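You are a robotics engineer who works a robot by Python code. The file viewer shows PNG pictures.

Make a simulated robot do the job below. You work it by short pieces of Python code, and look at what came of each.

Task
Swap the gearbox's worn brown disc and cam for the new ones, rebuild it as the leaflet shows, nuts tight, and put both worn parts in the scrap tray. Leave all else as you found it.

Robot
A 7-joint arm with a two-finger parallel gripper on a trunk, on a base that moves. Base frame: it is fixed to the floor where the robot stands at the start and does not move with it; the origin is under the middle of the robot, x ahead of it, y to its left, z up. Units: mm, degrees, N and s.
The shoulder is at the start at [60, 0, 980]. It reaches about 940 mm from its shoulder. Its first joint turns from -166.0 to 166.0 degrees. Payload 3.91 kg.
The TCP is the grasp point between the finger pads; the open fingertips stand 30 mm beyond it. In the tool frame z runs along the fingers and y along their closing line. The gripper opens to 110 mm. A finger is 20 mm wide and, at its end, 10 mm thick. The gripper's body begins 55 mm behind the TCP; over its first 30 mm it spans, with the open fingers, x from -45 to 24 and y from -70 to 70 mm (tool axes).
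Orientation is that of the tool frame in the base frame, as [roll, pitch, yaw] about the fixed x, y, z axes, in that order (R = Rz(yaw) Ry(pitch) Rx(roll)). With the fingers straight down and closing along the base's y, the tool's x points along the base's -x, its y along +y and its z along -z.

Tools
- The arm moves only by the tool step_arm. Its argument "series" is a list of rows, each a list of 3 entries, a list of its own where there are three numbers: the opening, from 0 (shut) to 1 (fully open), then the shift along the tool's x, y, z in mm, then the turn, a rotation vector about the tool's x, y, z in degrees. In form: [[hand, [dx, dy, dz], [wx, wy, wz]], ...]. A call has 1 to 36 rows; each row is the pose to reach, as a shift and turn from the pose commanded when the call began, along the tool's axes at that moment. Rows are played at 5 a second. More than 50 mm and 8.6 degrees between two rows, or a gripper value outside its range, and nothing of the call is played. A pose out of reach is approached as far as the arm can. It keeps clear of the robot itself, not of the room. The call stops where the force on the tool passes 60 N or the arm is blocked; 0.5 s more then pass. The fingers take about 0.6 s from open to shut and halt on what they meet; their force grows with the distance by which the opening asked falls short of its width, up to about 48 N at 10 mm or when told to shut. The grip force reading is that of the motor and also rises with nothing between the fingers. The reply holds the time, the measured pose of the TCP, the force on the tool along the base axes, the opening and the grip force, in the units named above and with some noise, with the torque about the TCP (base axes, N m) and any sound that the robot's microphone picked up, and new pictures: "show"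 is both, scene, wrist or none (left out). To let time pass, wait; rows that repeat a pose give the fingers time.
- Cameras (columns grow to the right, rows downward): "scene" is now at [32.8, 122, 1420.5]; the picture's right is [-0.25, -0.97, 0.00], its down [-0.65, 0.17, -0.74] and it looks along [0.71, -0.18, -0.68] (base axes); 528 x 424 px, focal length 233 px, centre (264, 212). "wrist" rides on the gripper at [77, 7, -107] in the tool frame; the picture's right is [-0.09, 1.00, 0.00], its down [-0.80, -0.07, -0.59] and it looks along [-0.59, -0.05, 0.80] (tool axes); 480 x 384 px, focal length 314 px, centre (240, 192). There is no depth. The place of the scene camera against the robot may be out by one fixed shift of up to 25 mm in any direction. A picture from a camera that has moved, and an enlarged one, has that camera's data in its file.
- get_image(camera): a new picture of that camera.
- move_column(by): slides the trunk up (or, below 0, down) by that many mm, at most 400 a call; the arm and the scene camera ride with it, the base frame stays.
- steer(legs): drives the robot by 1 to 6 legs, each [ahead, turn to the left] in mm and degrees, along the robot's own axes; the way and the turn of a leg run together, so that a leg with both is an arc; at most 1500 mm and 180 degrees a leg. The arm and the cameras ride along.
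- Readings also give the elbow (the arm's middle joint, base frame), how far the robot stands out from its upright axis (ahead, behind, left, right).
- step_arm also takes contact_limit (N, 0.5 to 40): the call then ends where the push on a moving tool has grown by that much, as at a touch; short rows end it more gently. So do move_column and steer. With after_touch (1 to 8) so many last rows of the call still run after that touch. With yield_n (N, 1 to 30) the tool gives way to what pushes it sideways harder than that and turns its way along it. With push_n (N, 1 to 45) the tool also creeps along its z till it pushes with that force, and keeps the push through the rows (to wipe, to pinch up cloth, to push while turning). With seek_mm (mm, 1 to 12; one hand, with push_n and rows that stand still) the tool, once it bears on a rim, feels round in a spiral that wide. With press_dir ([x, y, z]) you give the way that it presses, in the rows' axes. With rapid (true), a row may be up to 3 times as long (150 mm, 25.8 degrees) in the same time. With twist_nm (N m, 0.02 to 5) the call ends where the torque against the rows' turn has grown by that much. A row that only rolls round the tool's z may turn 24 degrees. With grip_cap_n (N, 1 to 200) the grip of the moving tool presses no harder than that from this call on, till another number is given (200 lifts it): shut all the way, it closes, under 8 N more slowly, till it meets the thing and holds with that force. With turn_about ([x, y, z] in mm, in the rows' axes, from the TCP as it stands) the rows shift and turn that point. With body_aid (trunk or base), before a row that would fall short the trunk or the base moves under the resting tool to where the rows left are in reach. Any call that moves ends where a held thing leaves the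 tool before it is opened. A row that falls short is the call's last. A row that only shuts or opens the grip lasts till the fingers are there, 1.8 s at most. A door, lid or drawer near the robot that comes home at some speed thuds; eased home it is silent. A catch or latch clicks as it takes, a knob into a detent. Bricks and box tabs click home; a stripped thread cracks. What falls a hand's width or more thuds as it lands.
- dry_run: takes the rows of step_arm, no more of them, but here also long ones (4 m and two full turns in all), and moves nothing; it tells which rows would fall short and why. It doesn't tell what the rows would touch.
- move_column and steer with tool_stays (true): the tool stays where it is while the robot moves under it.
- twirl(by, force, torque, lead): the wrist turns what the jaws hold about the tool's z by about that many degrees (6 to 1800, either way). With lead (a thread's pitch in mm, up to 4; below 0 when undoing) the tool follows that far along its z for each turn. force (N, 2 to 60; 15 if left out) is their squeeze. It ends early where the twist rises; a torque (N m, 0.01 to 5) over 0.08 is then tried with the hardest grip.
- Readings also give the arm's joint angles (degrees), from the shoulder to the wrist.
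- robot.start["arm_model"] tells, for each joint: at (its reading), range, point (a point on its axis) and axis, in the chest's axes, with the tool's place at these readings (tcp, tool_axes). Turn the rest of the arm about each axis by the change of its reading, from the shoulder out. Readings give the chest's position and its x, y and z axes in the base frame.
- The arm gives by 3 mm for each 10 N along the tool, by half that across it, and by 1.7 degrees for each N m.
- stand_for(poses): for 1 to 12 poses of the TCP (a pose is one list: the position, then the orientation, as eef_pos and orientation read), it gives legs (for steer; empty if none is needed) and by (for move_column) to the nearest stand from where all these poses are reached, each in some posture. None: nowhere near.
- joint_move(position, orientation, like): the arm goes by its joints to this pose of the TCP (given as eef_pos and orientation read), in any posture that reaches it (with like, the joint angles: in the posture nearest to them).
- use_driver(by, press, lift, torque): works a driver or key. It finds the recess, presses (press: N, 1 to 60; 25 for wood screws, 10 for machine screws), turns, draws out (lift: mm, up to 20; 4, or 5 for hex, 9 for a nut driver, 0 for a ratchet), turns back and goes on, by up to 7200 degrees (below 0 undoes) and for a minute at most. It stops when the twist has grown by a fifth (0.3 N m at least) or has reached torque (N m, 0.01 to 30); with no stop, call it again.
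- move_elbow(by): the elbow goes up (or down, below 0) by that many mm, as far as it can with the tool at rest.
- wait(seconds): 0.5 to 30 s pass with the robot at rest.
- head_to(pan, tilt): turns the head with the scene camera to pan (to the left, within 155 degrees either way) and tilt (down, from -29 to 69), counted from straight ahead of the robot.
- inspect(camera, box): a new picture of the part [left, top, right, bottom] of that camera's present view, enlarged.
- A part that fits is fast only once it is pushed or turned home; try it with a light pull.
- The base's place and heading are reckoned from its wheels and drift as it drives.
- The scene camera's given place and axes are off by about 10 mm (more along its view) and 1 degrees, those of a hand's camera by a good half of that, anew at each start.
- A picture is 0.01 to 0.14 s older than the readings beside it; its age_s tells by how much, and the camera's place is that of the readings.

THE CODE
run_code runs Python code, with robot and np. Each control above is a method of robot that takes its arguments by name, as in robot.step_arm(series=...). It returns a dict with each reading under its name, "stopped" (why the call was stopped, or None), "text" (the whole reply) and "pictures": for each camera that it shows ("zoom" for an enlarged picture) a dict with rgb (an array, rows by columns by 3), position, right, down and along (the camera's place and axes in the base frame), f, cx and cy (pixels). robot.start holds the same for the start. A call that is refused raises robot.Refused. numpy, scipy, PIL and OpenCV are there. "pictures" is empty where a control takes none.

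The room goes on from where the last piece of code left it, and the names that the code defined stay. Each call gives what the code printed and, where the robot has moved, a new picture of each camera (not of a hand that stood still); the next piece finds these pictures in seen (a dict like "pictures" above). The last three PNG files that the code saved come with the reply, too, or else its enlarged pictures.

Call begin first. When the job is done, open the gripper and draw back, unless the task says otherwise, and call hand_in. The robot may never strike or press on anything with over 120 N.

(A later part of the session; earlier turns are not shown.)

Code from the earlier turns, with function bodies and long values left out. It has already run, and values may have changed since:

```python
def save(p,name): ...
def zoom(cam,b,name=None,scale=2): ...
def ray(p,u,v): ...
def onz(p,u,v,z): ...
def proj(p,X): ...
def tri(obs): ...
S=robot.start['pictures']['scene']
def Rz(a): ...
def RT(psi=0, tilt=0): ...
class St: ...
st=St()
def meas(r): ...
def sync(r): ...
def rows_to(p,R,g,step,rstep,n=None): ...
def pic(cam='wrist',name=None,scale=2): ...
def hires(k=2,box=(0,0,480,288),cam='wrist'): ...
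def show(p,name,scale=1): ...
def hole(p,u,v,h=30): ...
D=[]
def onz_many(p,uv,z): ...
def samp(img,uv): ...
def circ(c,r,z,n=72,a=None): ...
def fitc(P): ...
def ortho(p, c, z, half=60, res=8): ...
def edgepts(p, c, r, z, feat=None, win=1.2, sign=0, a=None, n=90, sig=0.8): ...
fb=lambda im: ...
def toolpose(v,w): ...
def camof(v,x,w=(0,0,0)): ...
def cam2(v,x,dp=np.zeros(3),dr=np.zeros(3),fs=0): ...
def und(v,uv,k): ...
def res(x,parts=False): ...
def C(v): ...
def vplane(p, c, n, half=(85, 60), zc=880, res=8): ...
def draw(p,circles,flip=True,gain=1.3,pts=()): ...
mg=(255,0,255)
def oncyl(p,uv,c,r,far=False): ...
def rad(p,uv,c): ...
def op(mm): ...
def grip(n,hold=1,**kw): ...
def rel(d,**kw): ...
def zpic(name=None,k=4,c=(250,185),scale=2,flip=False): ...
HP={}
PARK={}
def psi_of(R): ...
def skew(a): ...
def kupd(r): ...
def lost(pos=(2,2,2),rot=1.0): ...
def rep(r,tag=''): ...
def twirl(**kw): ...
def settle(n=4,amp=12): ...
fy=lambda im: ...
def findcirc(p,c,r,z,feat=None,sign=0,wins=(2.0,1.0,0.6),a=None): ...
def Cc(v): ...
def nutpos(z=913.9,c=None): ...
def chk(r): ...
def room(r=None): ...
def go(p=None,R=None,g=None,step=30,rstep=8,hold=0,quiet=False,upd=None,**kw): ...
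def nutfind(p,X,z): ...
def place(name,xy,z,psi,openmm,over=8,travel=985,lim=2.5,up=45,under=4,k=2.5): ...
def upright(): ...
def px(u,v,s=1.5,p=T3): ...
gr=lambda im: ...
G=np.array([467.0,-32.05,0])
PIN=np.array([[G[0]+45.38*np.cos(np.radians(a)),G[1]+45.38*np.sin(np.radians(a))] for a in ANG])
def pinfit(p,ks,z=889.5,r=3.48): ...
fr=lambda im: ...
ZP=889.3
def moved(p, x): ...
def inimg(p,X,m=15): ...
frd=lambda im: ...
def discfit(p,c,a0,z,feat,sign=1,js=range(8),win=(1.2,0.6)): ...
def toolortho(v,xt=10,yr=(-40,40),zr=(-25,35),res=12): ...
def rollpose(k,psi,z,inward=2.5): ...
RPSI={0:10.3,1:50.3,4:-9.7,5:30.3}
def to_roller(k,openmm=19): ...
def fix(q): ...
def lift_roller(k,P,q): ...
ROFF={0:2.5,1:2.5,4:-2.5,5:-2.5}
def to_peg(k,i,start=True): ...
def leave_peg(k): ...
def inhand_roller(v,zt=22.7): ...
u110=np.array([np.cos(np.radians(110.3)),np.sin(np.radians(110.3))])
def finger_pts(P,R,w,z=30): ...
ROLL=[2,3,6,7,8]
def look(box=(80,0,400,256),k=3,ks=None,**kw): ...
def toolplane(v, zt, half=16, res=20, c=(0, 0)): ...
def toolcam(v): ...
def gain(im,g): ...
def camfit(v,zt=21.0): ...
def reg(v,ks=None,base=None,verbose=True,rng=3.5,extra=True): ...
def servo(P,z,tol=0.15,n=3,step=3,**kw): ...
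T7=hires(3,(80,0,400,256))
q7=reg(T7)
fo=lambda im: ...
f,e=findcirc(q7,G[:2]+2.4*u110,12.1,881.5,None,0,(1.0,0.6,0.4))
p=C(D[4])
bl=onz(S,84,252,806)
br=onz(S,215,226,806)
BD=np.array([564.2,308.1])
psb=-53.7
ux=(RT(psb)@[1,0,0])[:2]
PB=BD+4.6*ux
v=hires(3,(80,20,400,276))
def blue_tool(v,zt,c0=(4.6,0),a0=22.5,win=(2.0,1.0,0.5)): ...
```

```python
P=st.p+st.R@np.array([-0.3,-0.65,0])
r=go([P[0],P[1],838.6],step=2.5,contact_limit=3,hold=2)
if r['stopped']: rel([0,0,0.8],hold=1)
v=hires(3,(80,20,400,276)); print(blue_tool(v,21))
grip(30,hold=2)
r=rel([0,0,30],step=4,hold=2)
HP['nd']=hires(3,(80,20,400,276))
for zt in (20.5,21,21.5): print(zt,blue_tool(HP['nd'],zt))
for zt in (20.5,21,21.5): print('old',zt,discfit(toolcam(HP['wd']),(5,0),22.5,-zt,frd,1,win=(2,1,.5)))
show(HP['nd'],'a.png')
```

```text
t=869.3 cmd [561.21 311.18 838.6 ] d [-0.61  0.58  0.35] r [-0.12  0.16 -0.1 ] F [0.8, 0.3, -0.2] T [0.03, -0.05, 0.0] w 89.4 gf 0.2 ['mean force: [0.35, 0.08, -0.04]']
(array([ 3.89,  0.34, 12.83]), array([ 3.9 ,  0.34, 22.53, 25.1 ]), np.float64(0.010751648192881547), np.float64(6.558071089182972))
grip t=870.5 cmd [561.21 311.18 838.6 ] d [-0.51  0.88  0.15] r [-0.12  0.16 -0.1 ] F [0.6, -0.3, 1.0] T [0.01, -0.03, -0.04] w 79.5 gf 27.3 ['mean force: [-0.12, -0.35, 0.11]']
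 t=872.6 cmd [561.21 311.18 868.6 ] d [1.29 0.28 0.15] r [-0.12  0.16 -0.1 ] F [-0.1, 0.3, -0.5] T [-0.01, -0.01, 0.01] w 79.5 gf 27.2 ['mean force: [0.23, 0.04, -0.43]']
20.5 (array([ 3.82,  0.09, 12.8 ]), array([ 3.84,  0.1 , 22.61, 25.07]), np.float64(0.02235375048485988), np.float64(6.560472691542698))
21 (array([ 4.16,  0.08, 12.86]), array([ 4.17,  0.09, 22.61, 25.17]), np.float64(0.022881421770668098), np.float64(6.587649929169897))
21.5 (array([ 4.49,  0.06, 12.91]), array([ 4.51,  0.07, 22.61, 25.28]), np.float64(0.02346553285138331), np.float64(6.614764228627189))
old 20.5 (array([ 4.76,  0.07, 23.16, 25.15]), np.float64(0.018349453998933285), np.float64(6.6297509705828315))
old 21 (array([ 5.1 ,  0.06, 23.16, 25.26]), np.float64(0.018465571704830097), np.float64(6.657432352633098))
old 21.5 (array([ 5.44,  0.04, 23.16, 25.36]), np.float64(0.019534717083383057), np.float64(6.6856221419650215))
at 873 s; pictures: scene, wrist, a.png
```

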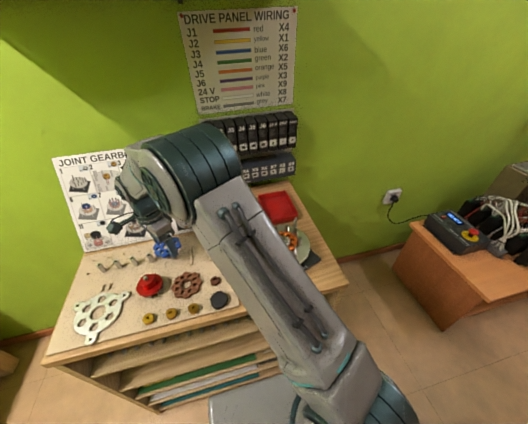

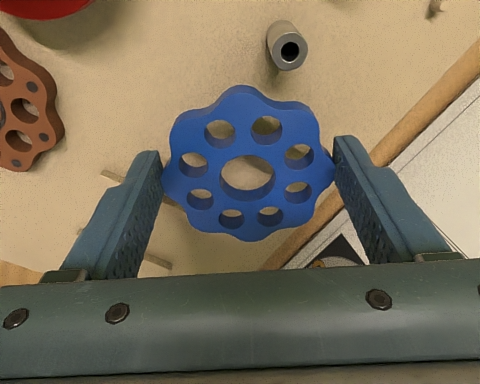

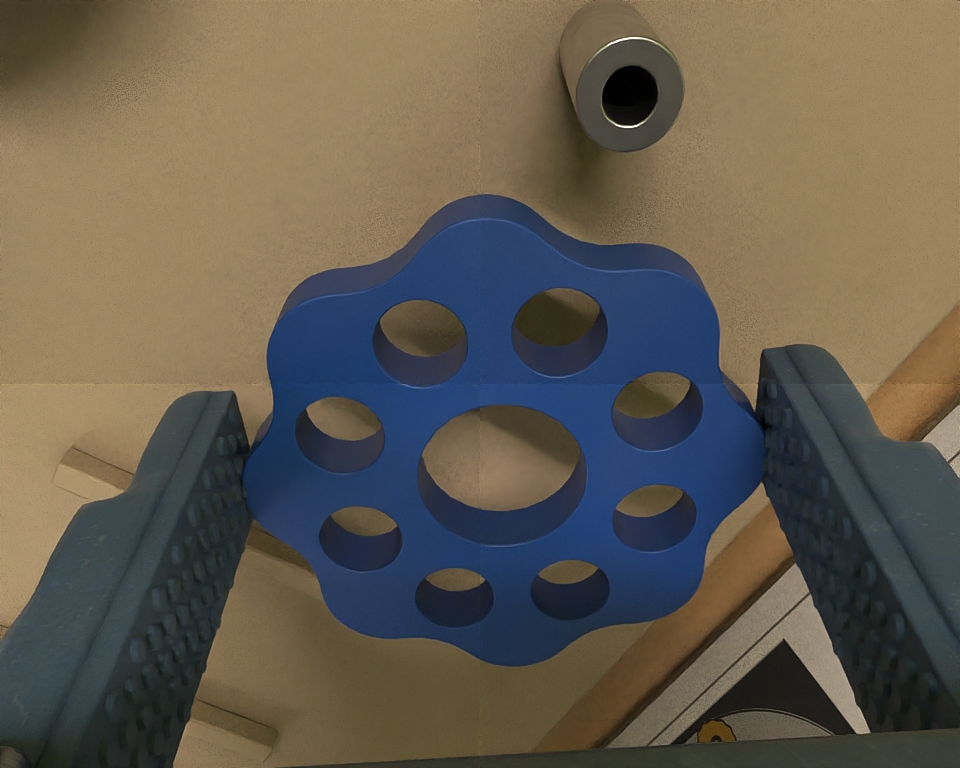

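```python
go([st.p[0],st.p[1],975],quiet=True,hold=1)
go([500,150,975],RT(-69.85),quiet=True,hold=1)
PD=np.r_[G[:2]+[-0.72,2.15]+4.5*u110,902.9]; print(PD)
go([PD[0],PD[1],975],quiet=True,hold=1)
go([PD[0],PD[1],950],quiet=True,hold=1)
r=go([PD[0],PD[1],929],quiet=True,hold=2,step=5,contact_limit=3); assert not r['stopped']
q=servo(PD,925,tol=0.2)
q=look(); print(q['tcp'])
x,e,rr=discfit(q,G[:2]+[-0.8,2.2],-2.2,q['tcp'][2]-21.5,fb); print(x[:2]-G[:2],x[2:],e,rr)
show(draw(q,[(c,1.8,ZP,mg) for c in PIN],flip=False),'a.png',1.3)
```

```text
[464.72 -25.68 902.9 ]
reg [2, 3] r 1.79 corr [ 0.14  0.34  0.15 -0.02] rms 0.001
  tcp [464.86 -25.34 929.15] err [-0.14 -0.34]
reg [2, 3, 1, 4] r 1.77 corr [ 0.01 -0.53 -0.11 -0.06] rms 0.031
  tcp [464.74 -26.21 924.89] err [-0.02  0.53]
reg [2, 3, 4] r 1.79 corr [ 0.31  0.44 -0.47 -0.05] rms 0.012
  tcp [465.04 -25.23 924.53] err [-0.32 -0.45]
reg [2, 3, 1] r 1.78 corr [-0.87 -0.06  0.88 -0.04] rms 0.008
[463.85 -25.74 925.88]
[-1.54  2.11] [-2.29 25.24] 0.014221762973164687 6.6001895926207474
at 883 s; pictures: scene, wrist, a.png
```

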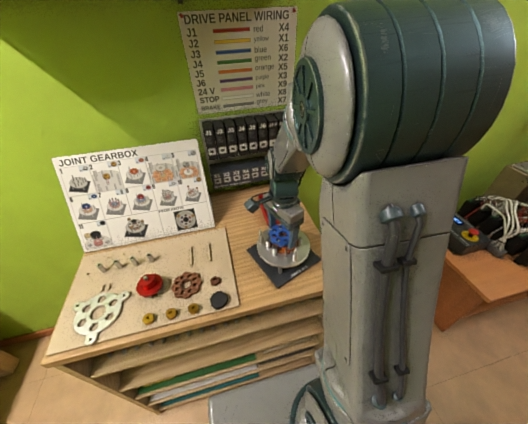

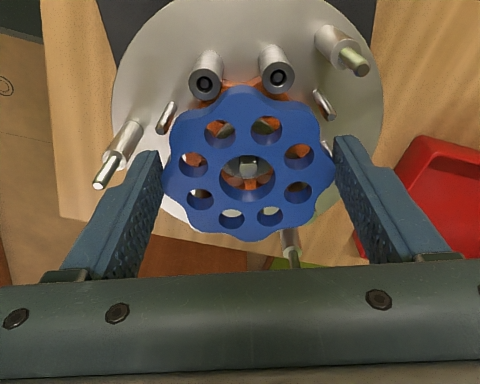

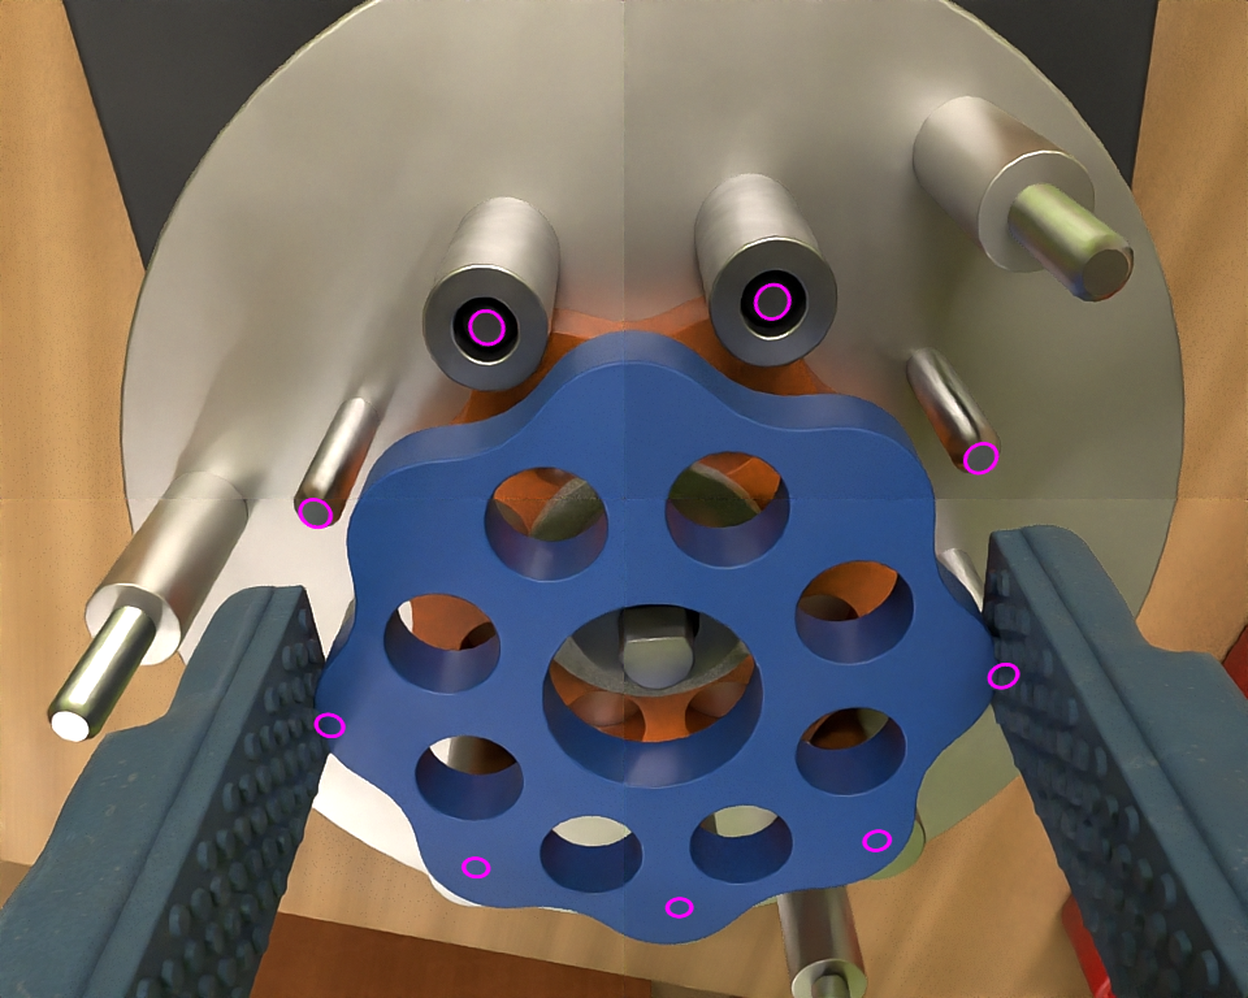

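```python
def servo(P,tol=0.3,n=6,gainv=0.5,dz=-0.3,**kw):
    for i in range(n):
        q=look(verbose=False,**kw); e=np.asarray(P[:2])-q['tcp'][:2]; print('  tcp',q['tcp'],'err',e,'n',q['n'],'yaw',q['corr'][3].round(2))
        if np.linalg.norm(e)<tol: return q
        assert np.linalg.norm(e)<3
        r=rel(np.r_[gainv*e,dz],step=3,hold=2,quiet=True,contact_limit=3)
        if r['stopped']: raise RuntimeError('touch in servo')
    return q
q=servo(PD)
r=rel([0,0,-9],step=0.75,contact_limit=3,hold=1)
q=look(); print(q['tcp'],PD-q['tcp'])
show(draw(q,[(c,1.8,ZP,mg) for c in PIN],flip=False),'a.png',1.3)
```

```text
tcp [463.86 -25.74 925.86] err [0.86 0.06] n 3 yaw -0.04
  tcp [463.92 -25.77 925.53] err [0.8  0.09] n 4 yaw -0.07
  tcp [465.07 -25.9  925.03] err [-0.36  0.22] n 4 yaw -0.05
  tcp [465.02 -25.79 924.82] err [-0.3   0.11] n 4 yaw -0.06
  tcp [465.04 -25.8  924.83] err [-0.32  0.12] n 4 yaw -0.06
  tcp [465.02 -25.75 925.03] err [-0.3   0.07] n 3 yaw -0.03
 t=889.3 cmd [464.91 -25.34 919.05] d [-0.82  0.6   0.  ] r [ 0.07 -0.19  0.05] F [-0.5, -0.6, 1.7] T [0.03, 0.03, 0.0] w 79.5 gf 27.5 ['stopped in row 8: TOUCH']
reg [2, 3, 1, 4] r 1.78 corr [-0.68  0.09  1.61 -0.07] rms 0.034
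[464.24 -25.25 920.67] [  0.48  -0.43 -17.77]
at 889 s; pictures: scene, wrist, a.png
```

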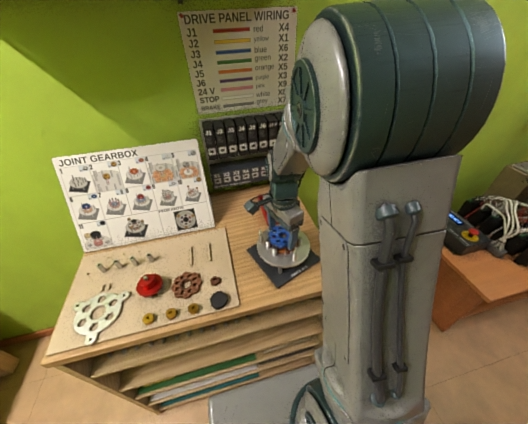

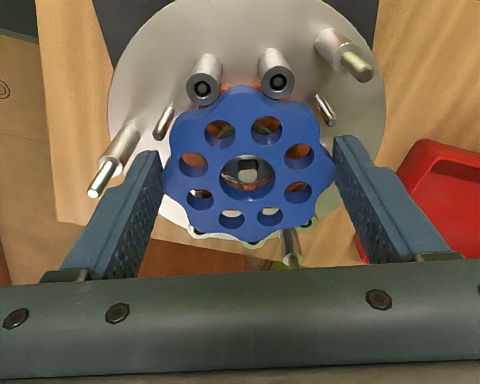

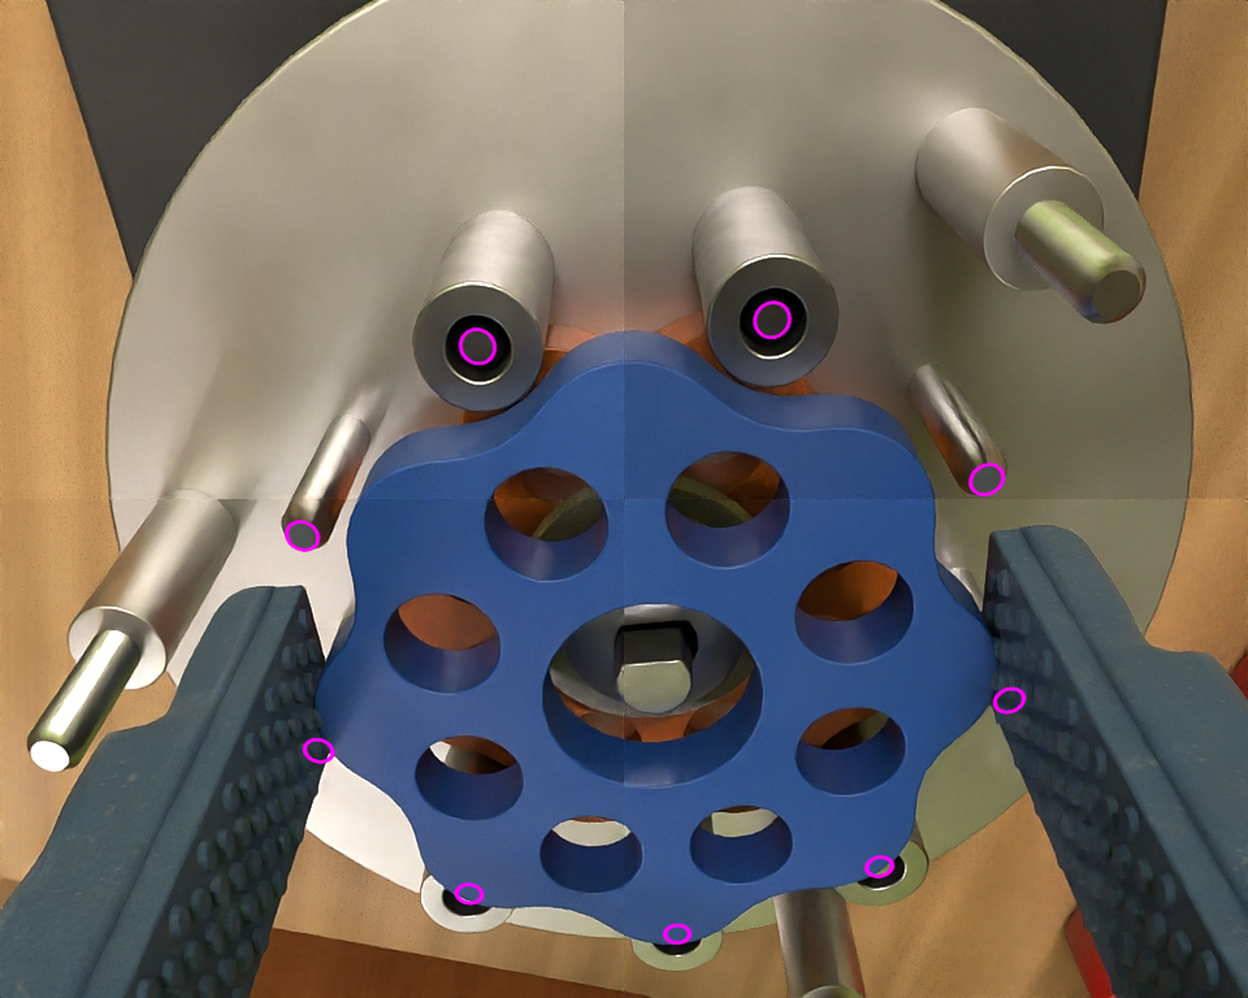

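```python
r=rel([0.45,-0.65,0.3],hold=3)
q=look(); print(q['tcp'],PD-q['tcp'])
r=rel([0,0,-4],step=0.5,contact_limit=3,hold=2)
q=look(); print(q['tcp'],PD-q['tcp'])
show(draw(q,[(c,1.8,ZP,mg) for c in PIN],flip=False),'a.png',1.3)
```

```text
t=890.2 cmd [465.36 -25.99 919.35] d [-0.67 -0.35  0.9 ] r [ 0.07 -0.19  0.05] F [0.0, -0.4, 0.9] T [-0.01, -0.02, -0.03] w 79.5 gf 27.7 ['mean force: [-0.24, 0.19, -0.2]']
reg [2, 3, 1, 4] r 1.78 corr [-0.38 -0.37  1.08 -0.04] rms 0.025
[464.98 -26.36 920.44] [ -0.26   0.68 -17.54]
 t=892.4 cmd [465.36 -25.99 915.35] d [-0.47  0.95  1.  ] r [ 0.1  -0.28  0.05] F [0.1, -1.2, -1.0] T [0.0, 0.0, -0.02] w 79.5 gf 27.6 ['mean force: [-0.51, -0.26, -0.2]']
reg [2, 3, 6, 7, 8, 1, 4] r 1.77 corr [-0.06 -0.15  1.2  -0.03] rms 0.066
[465.31 -26.14 916.55] [ -0.59   0.46 -13.65]
at 892 s; pictures: scene, wrist, a.png
```

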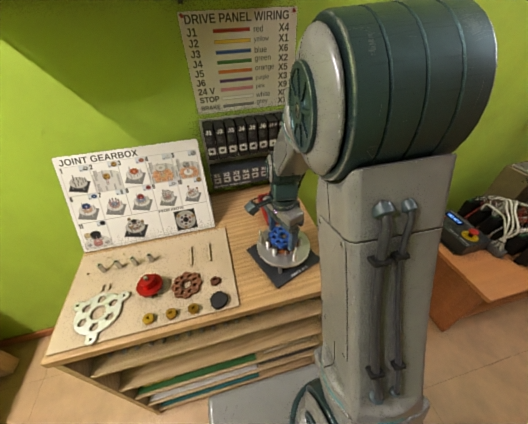

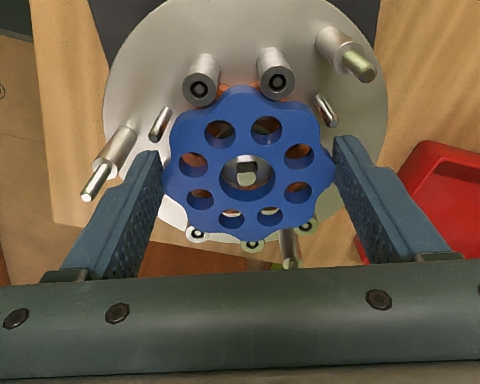

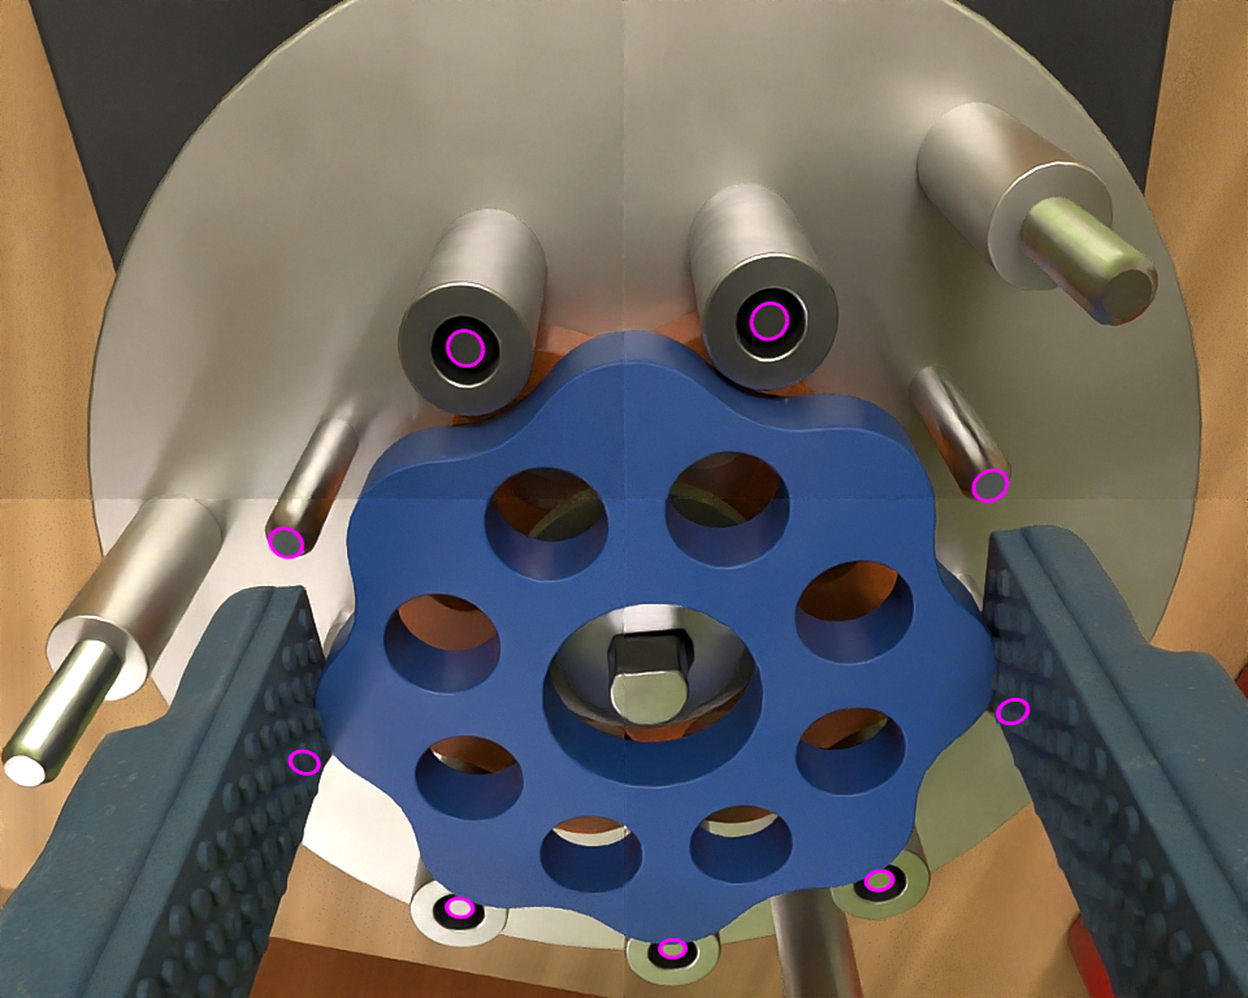

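```python
r=rel([-0.3,0.22,-1.0],hold=2,contact_limit=3)
q=look(); print(q['tcp'],PD-q['tcp'])
r=go([st.p[0],st.p[1],898.5],step=0.6,contact_limit=3.5,hold=1)
q=look(box=(80,20,400,276)); print(q['tcp'],PD-q['tcp'])
show(draw(q,[(c,1.8,ZP,mg) for c in PIN],flip=False),'a.png',1.3)
```

```text
t=893.2 cmd [465.06 -25.77 914.35] d [-1.17  0.33  1.9 ] r [ 0.1  -0.28  0.05] F [-0.2, -0.2, -0.3] T [0.0, 0.01, 0.0] w 79.5 gf 27.2 ['mean force: [-0.49, -0.03, -0.42]']
reg [2, 3, 6, 7, 8, 1, 4] r 1.77 corr [-0.69 -0.    2.12 -0.03] rms 0.072
[464.38 -25.78 916.47] [  0.34   0.1  -13.57]
 t=898.8 cmd [465.06 -25.77 902.05] d [ 0.53 -0.97  0.  ] r [ 0.07 -0.19  0.05] F [-0.4, -0.6, 0.4] T [0.01, -0.01, 0.01] w 79.5 gf 27.4 ['stopped in row 26: TOUCH']
reg [2, 3, 6, 7, 8, 1, 4] r 1.79 corr [-0.42 -0.3   1.13 -0.05] rms 0.069
[464.64 -26.08 903.18] [ 0.08  0.4  -0.28]
at 899 s; pictures: scene, wrist, a.png
```

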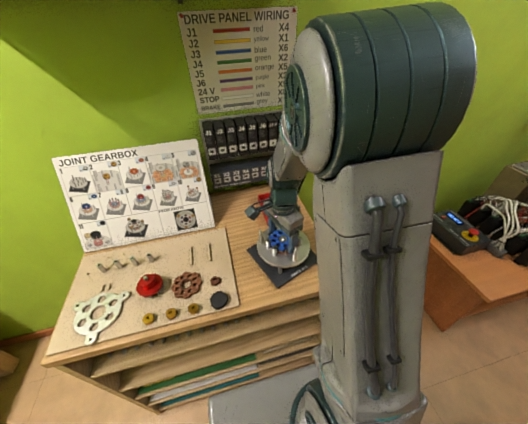

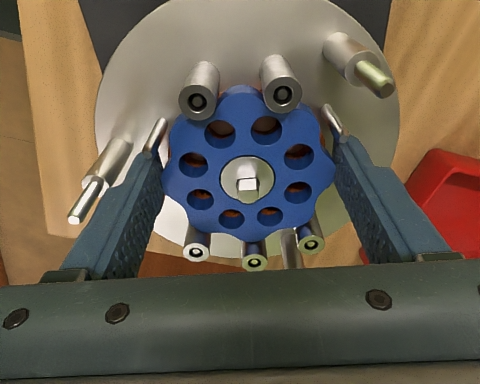

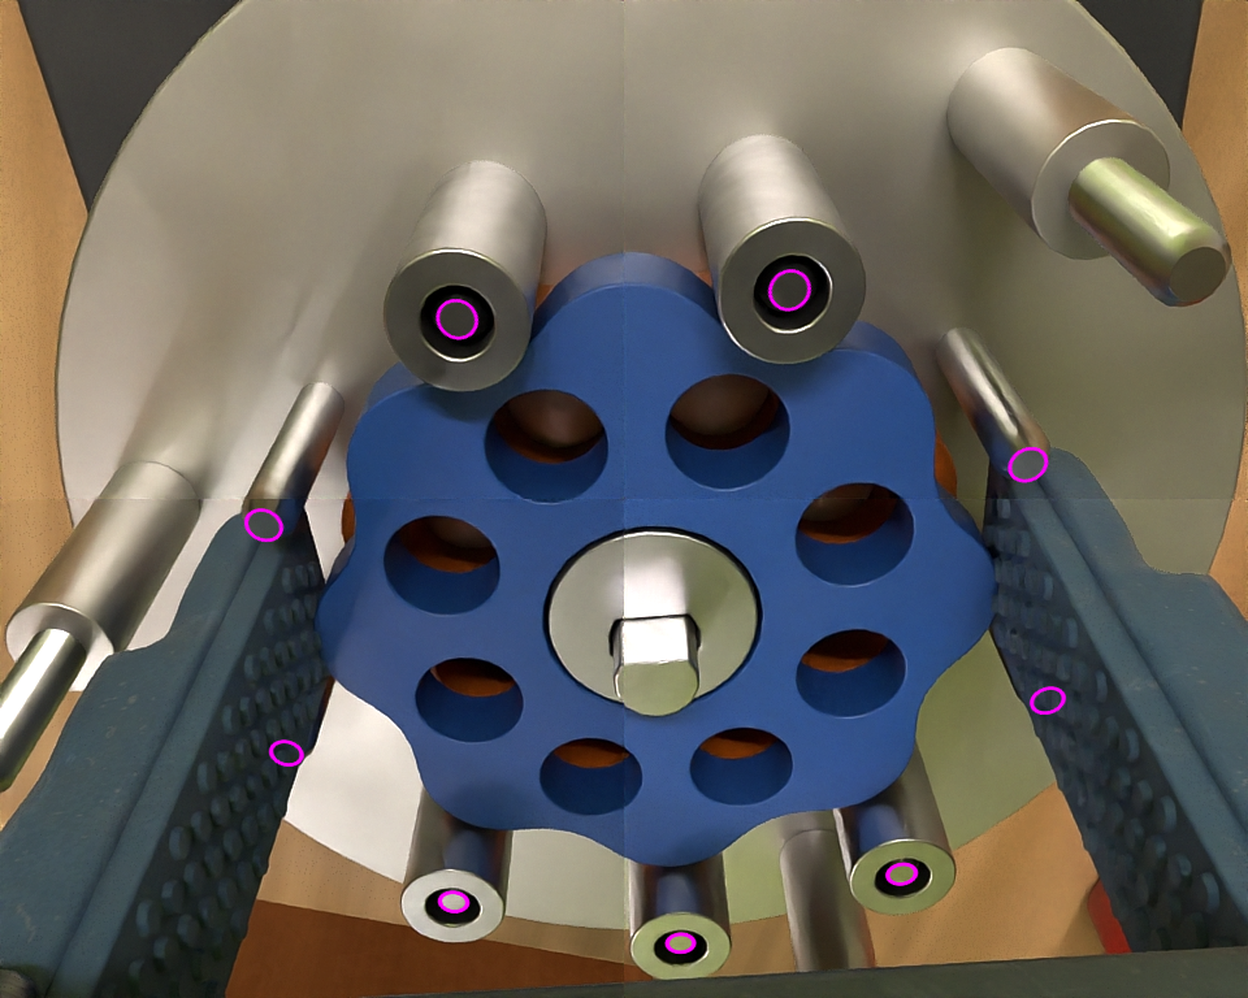

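```python
rel([0.0,0.25,0],hold=2)
go(g=op(86),hold=2,quiet=True)
r=rel([0,0,25],step=3,hold=1,contact_limit=4); assert not r['stopped']
rel([0,0,25],quiet=True,hold=1)
def topview(name='a.png',z=881):
    go([G[0]+18,G[1],955],RT(0,30),quiet=True,hold=2)
    T=hires(3,(80,0,400,256)); q=reg(T)
    show(ortho(q,G,z,56,9),name); return q
q8=topview()
for z in (880.5,881.5):
    x,e,rr=discfit(q8,G[:2]+2.3*u110,-2.2,z,fb); print(z,x[:2]-G[:2],x[2:],e,rr)
```

```text
t=899.5 cmd [465.06 -25.52 902.05] d [ 0.53 -1.22  0.  ] r [ 0.07 -0.19  0.05] F [0.0, 0.3, 0.9] T [-0.02, -0.01, -0.02] w 79.5 gf 27.2 ['mean force: [0.24, -0.01, 0.23]']
 t=902.9 cmd [465.06 -25.52 927.05] d [-0.87 -0.42  0.2 ] r [ 0.07 -0.19  0.05] F [-0.4, -0.3, -0.4] T [-0.04, 0.01, 0.01] w 86.4 gf 0.0 []
reg [2, 3, 6, 7, 8, 0, 1, 4] r 1.78 corr [-0.08 -0.14 -0.13  0.02] rms 0.027
880.5 [-0.86  2.11] [-2.24 25.37] 0.010223521714266326 6.603804133381255
881.5 [-0.85  2.12] [-2.24 25.25] 0.009635877439610141 6.57233248165661
at 906 s; pictures: scene, wrist, a.png
```

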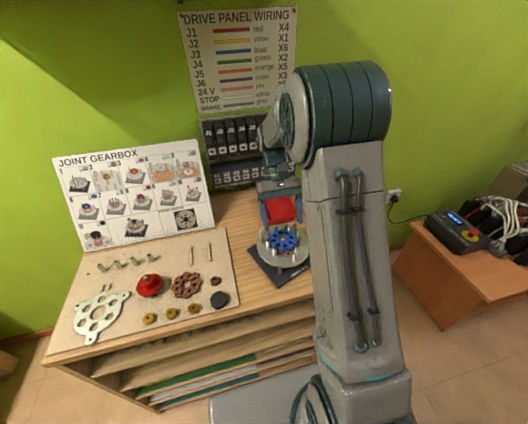

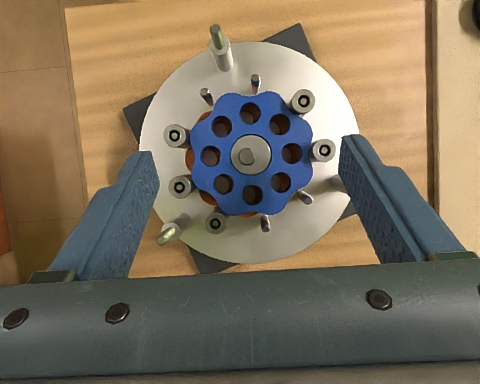

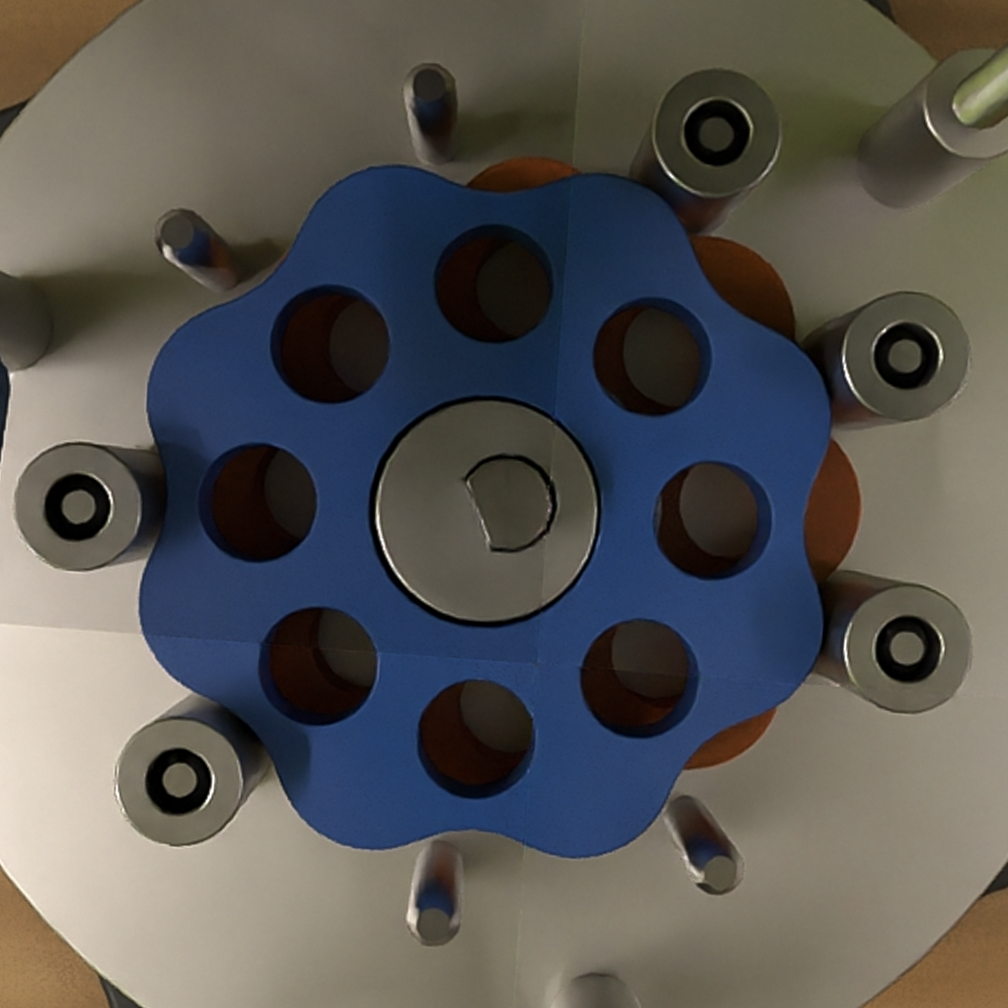

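```python
def roller_tool(v,zt,xs=(-5,-3.5,-2,0,2,3.5,5),ys=(0,)):
    p=toolcam(v); best=None
    for dx in xs:
      for dy in ys:
        try: f,e=findcirc(p,(dx,dy),3.5,-zt,gr,1,(1.3,0.8,0.4))
        except Exception: continue
        if abs(f[2]-3.5)<0.2 and (best is None or e<best[1]): best=(f,e)
    f,e=best
    o,e2=findcirc(p,f[:2],6.5,-zt,None,0,(0.5,0.3),a=np.r_[np.arange(-55,56,3),np.arange(125,236,3)])
    return f,e,o,e2
def fetch_roller(k):
    P=PARK['r%d'%k][0]
    go([st.p[0],st.p[1],max(st.p[2],975)],RT(0),quiet=True,hold=1)
    go([500,180,980],RT(0),g=op(22),quiet=True,hold=1)
    go([520,350,950],quiet=True,hold=1)
    go([P[0],P[1],920],quiet=True,hold=1); go([P[0],P[1],898],quiet=True,hold=1)
    go([P[0],P[1],876],quiet=True,hold=2,step=8)
    v=zpic(k=4,c=(245,150)); f,e,o,e2=roller_tool(v,876-840.3,ys=(-2,0,2)); print('seen',f,e,o)
    assert e<0.06
    d=np.array([f[0]-ROFF[k],f[1]-0.08]); assert np.linalg.norm(d)<4
    r=go([st.p[0]+d[0],st.p[1]+d[1],862.8],step=3,hold=2,contact_limit=3,quiet=True); assert not r['stopped']
    r=grip(20,hold=2); assert 11<r['width']<14.5
    r=rel([0,0,15],step=3,hold=1,quiet=True,contact_limit=5); assert not r['stopped']
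    rel([0,0,35],hold=1,quiet=True)
    v=zpic(k=4,c=(245,150)); HP['rr%d'%k]=v
    f,e,o,e2=roller_tool(v,22.6); print('in hand',f,e,o,e2)
    return f[:2]
for k in (0,1,4,5): print(k,roller_tool(HP['r%d'%k],22.6))
off=fetch_roller(5)
show(np.hstack([HP['r5']['rgb'],HP['rr5']['rgb']]),'a.png',1.5)
```

```text
0 (array([1.63, 0.14, 3.48]), 0.03497900782240837, array([1.76, 0.1 , 6.63]), 0.021368904978632752)
1 (array([2.01, 0.08, 3.49]), 0.038241189783293494, array([ 2.07, -0.02,  6.66]), 0.03676650720093155)
4 (array([-3.47,  0.08,  3.49]), 0.04050455301338518, array([-3.33,  0.11,  6.57]), 0.031183932564320394)
5 (array([-1.68,  0.07,  3.48]), 0.03250813188606472, array([-1.62,  0.01,  6.63]), 0.06195246556916523)
seen [-1.69  0.45  3.44] 0.0015061523518964393 [-1.56  0.44  6.57]
grip t=917.8 cmd [551.99 361.57 862.8 ] d [-0.1  -0.01 -0.05] r [ 0.1 -0.1  0. ] F [0.9, 0.3, 0.9] T [-0.02, 0.04, -0.01] w 12.9 gf 14.7 ['mean force: [0.03, -0.08, 0.06]']
in hand [-2.88  0.12  3.46] 0.036115607428756524 [-2.74  0.1   6.58] 0.021309766443974976
at 921 s; pictures: scene, wrist, a.png
```

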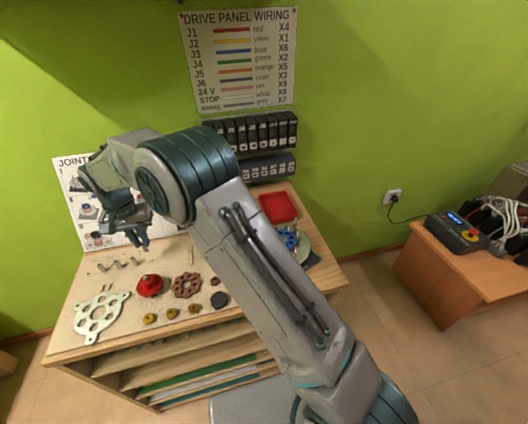

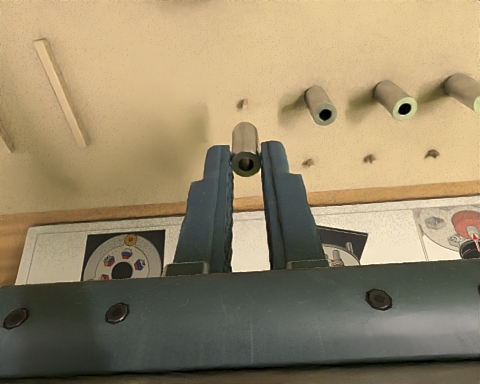

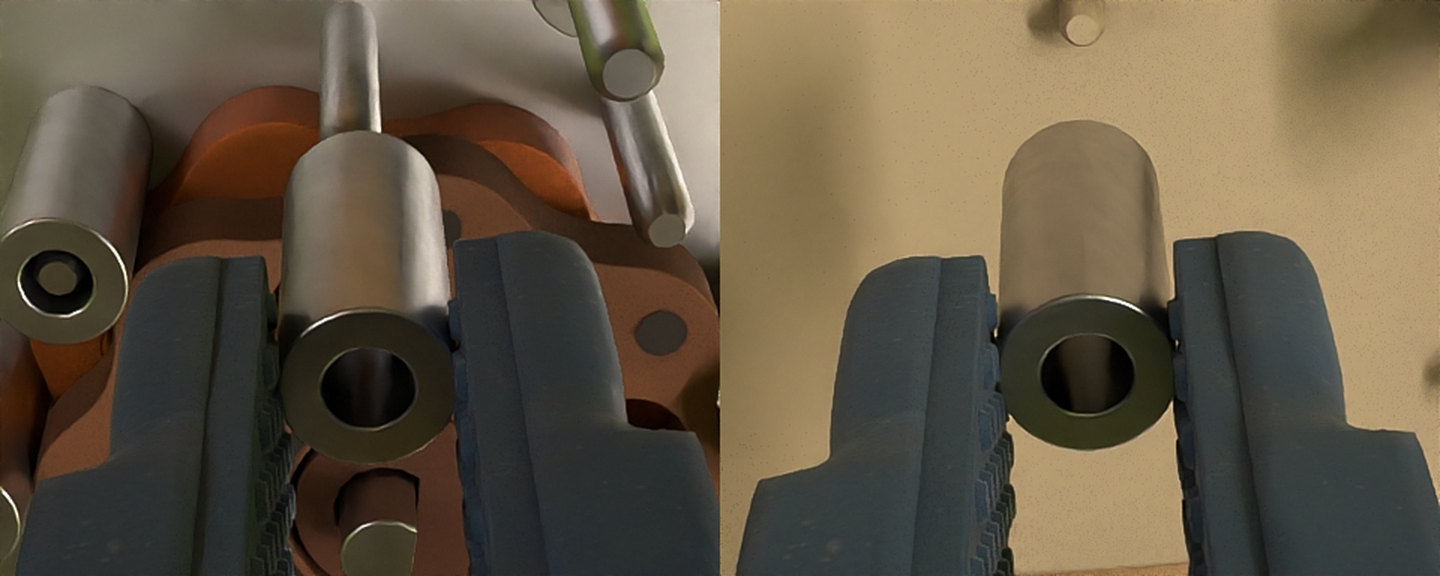

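```python
def put_roller(k,off):
    off=np.array(off)+[0.4,0]
    psi=RPSI[k]; P=PIN[k]-(Rz(psi)@np.r_[off,0])[:2]
    go([520,350,950],quiet=True,hold=1); go([500,180,995],quiet=True,hold=1)
    go([P[0],P[1],995],RT(psi),quiet=True,hold=1); go([P[0],P[1],972],quiet=True,hold=1)
    r=go([P[0],P[1],951],quiet=True,hold=2,step=5,contact_limit=2.5); assert not r['stopped']
    q=servo(P,tol=0.5,n=4,gainv=0.7,dz=-0.6)
    st.p[2]+=0.6*(q['tcp'][2]-st.p[2])
    r=go([st.p[0],st.p[1],932],step=1.0,contact_limit=3,hold=1,quiet=True)
    if not r['stopped']: r=go([st.p[0],st.p[1],909],step=1.0,contact_limit=3,hold=1)
    q=look(); print('tcp',q['tcp'],'err',P-q['tcp'][:2])
    return q,P
q,P=put_roller(5,off)
show(draw(q,[(c,1.8,ZP,mg) for c in PIN],flip=False),'a.png',1.3)
```

```text
tcp [430.58 -53.48 951.02] err [-0.57 -0.31] n 4 yaw -0.04
  tcp [429.6  -54.13 951.19] err [0.41 0.33] n 4 yaw -0.04
  tcp [430.32 -53.44 950.06] err [-0.3  -0.35] n 3 yaw -0.08
 t=938.8 cmd [429.9  -53.78 912.55] d [0.79 0.24 0.  ] r [-0.17 -0.1  -0.1 ] F [-0.2, -0.4, 0.7] T [0.0, -0.02, -0.03] w 12.8 gf 17.8 ['stopped in row 21: TOUCH']
reg [3, 6, 7, 4, 5] r 1.77 corr [ 0.61  0.21  0.97 -0.04] rms 0.035
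tcp [430.5  -53.54 913.53] err [-0.49 -0.25]
at 939 s; pictures: scene, wrist, a.png
```

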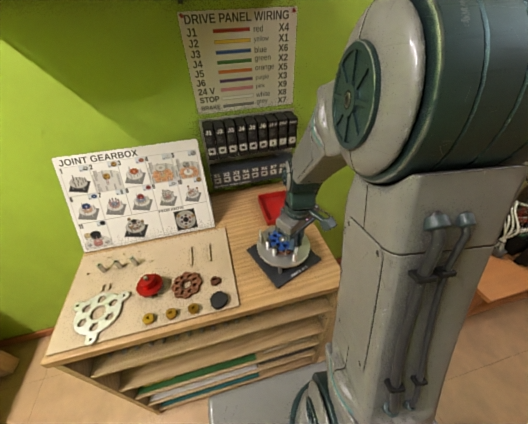

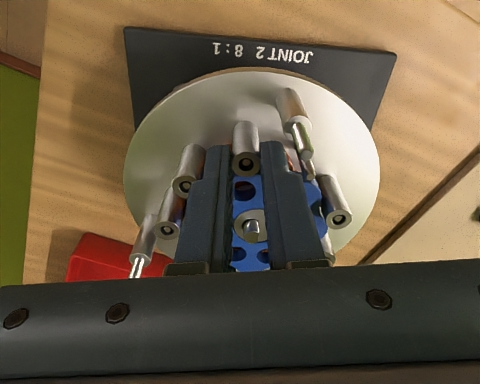

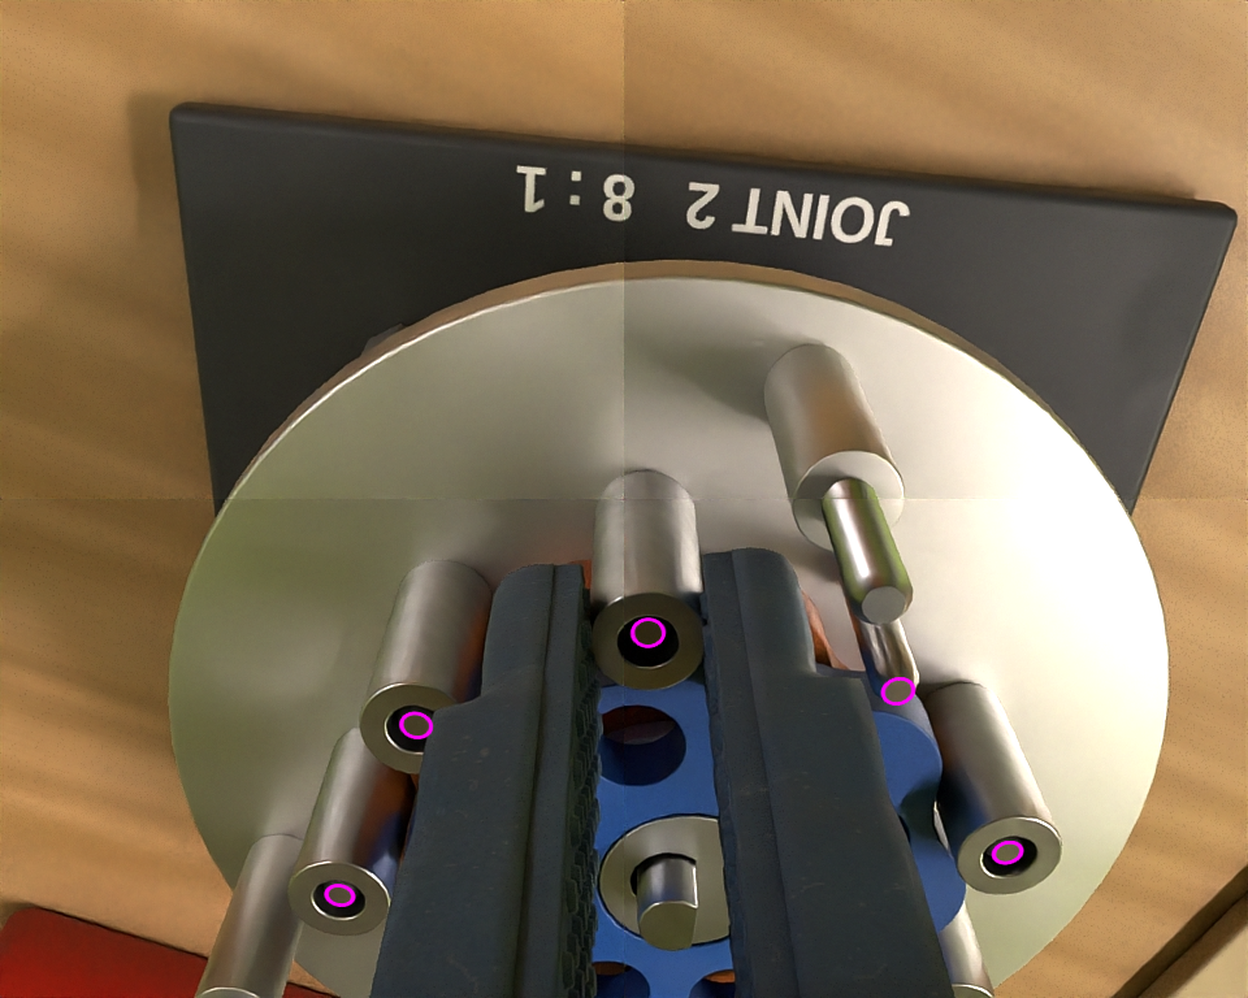

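```python
def leave_roller(k,q,P):
    assert q['tcp'][2]<915.2
    e=P-q['tcp'][:2]
    rel(np.r_[0.4*e,0],hold=1,quiet=True)
    go(g=op(18.5),hold=2,quiet=True)
    r=rel([0,0,16],step=3,hold=1,contact_limit=4,quiet=True); assert not r['stopped']
    ROLL.append(k)
    rel([0,0,45],quiet=True,hold=1)
leave_roller(5,q,P)
off=fetch_roller(4)
q,P=put_roller(4,off)
show(draw(q,[(c,1.8,ZP,mg) for c in PIN],flip=False),'a.png',1.3)
```

```text
seen [-2.74 -0.58  3.44] 0.004051923257034851 [-2.62 -0.61  6.55]
grip t=954.3 cmd [552.26 407.36 862.8 ] d [ 1.13 -0.81  1.35] r [-0.2 -0.1 -0.1] F [-0.2, -0.6, 0.3] T [0.01, -0.01, -0.04] w 12.3 gf 17.4 ['mean force: [-0.06, -0.03, 0.3]']
in hand [-3.88  0.12  3.44] 0.03545527870291365 [-3.74  0.09  6.54] 0.020142745075041546
  tcp [426.74 -25.59 951.18] err [-1.06  0.49] n 4 yaw -0.2
  tcp [425.7  -25.35 950.95] err [-0.02  0.25] n 4 yaw -0.23
 t=973.6 cmd [424.93 -24.76 913.05] d [0.06 0.32 0.  ] r [ 0.06 -0.21  0.  ] F [0.5, -0.3, 0.3] T [0.0, 0.01, 0.0] w 12.3 gf 16.7 ['stopped in row 21: TOUCH']
reg [2, 3, 6, 5, 4] r 1.78 corr [ 0.74 -0.71  1.1  -0.23] rms 0.044
tcp [425.7  -25.3  914.16] err [-0.02  0.2 ]
at 974 s; pictures: scene, wrist, a.png
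```

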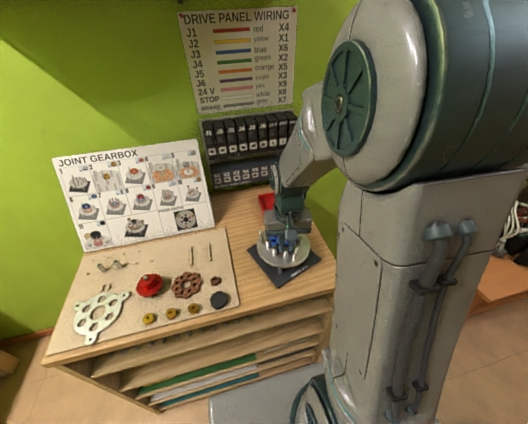

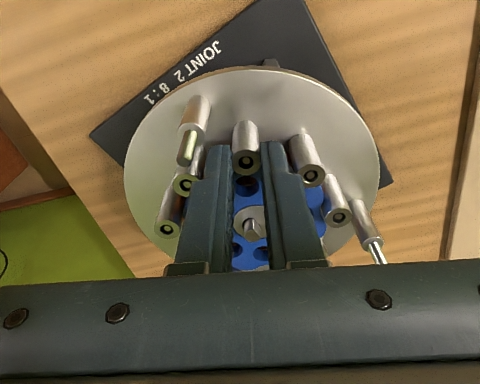

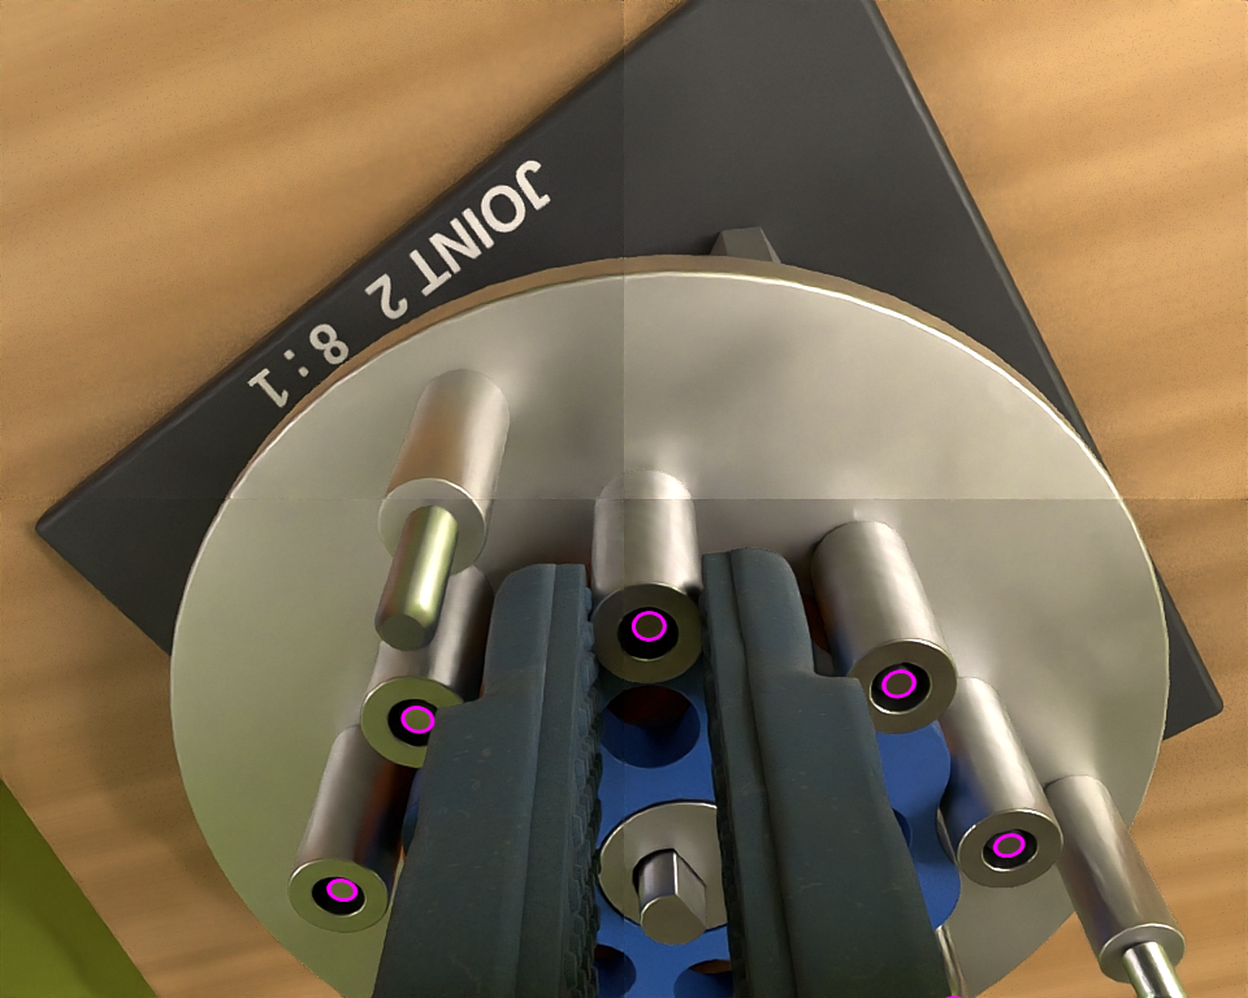

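```python
leave_roller(4,q,P)
off=fetch_roller(1)
q,P=put_roller(1,off)
show(draw(q,[(c,1.8,ZP,mg) for c in PIN],flip=False),'a.png',1.3)
```

```text
seen [1.7  0.46 3.43] 0.0007614220464697841 [1.81 0.4  6.57]
grip t=988.6 cmd [546.31 452.95 862.8 ] d [-1.11 -0.39 -1.05] r [-0.   0.1  0.2] F [-0.4, -0.6, 1.6] T [-0.01, 0.0, 0.0] w 12.6 gf 17.2 ['mean force: [-0.01, -0.64, 0.31]']
in hand [2.78 0.09 3.5 ] 0.035520731157058894 [2.77 0.05 6.63] 0.021380629865761502
  tcp [493.54   0.15 951.21] err [0.49 0.2 ] n 3 yaw -0.26
  tcp [493.7    0.25 950.17] err [0.33 0.11] n 3 yaw -0.25
 t=1008.0 cmd [494.36   0.5  911.35] d [-0.07  1.36  0.  ] r [-0.09  0.2  -0.3 ] F [-0.4, -0.1, 0.0] T [0.02, -0.05, 0.04] w 12.6 gf 17.1 ['stopped in row 21: TOUCH']
reg [2, 3, 7, 8, 0, 1] r 1.78 corr [-0.19 -0.42  2.26 -0.23] rms 0.035
tcp [494.31  -0.03 913.62] err [-0.29  0.39]
at 1008 s; pictures: scene, wrist, a.png
```

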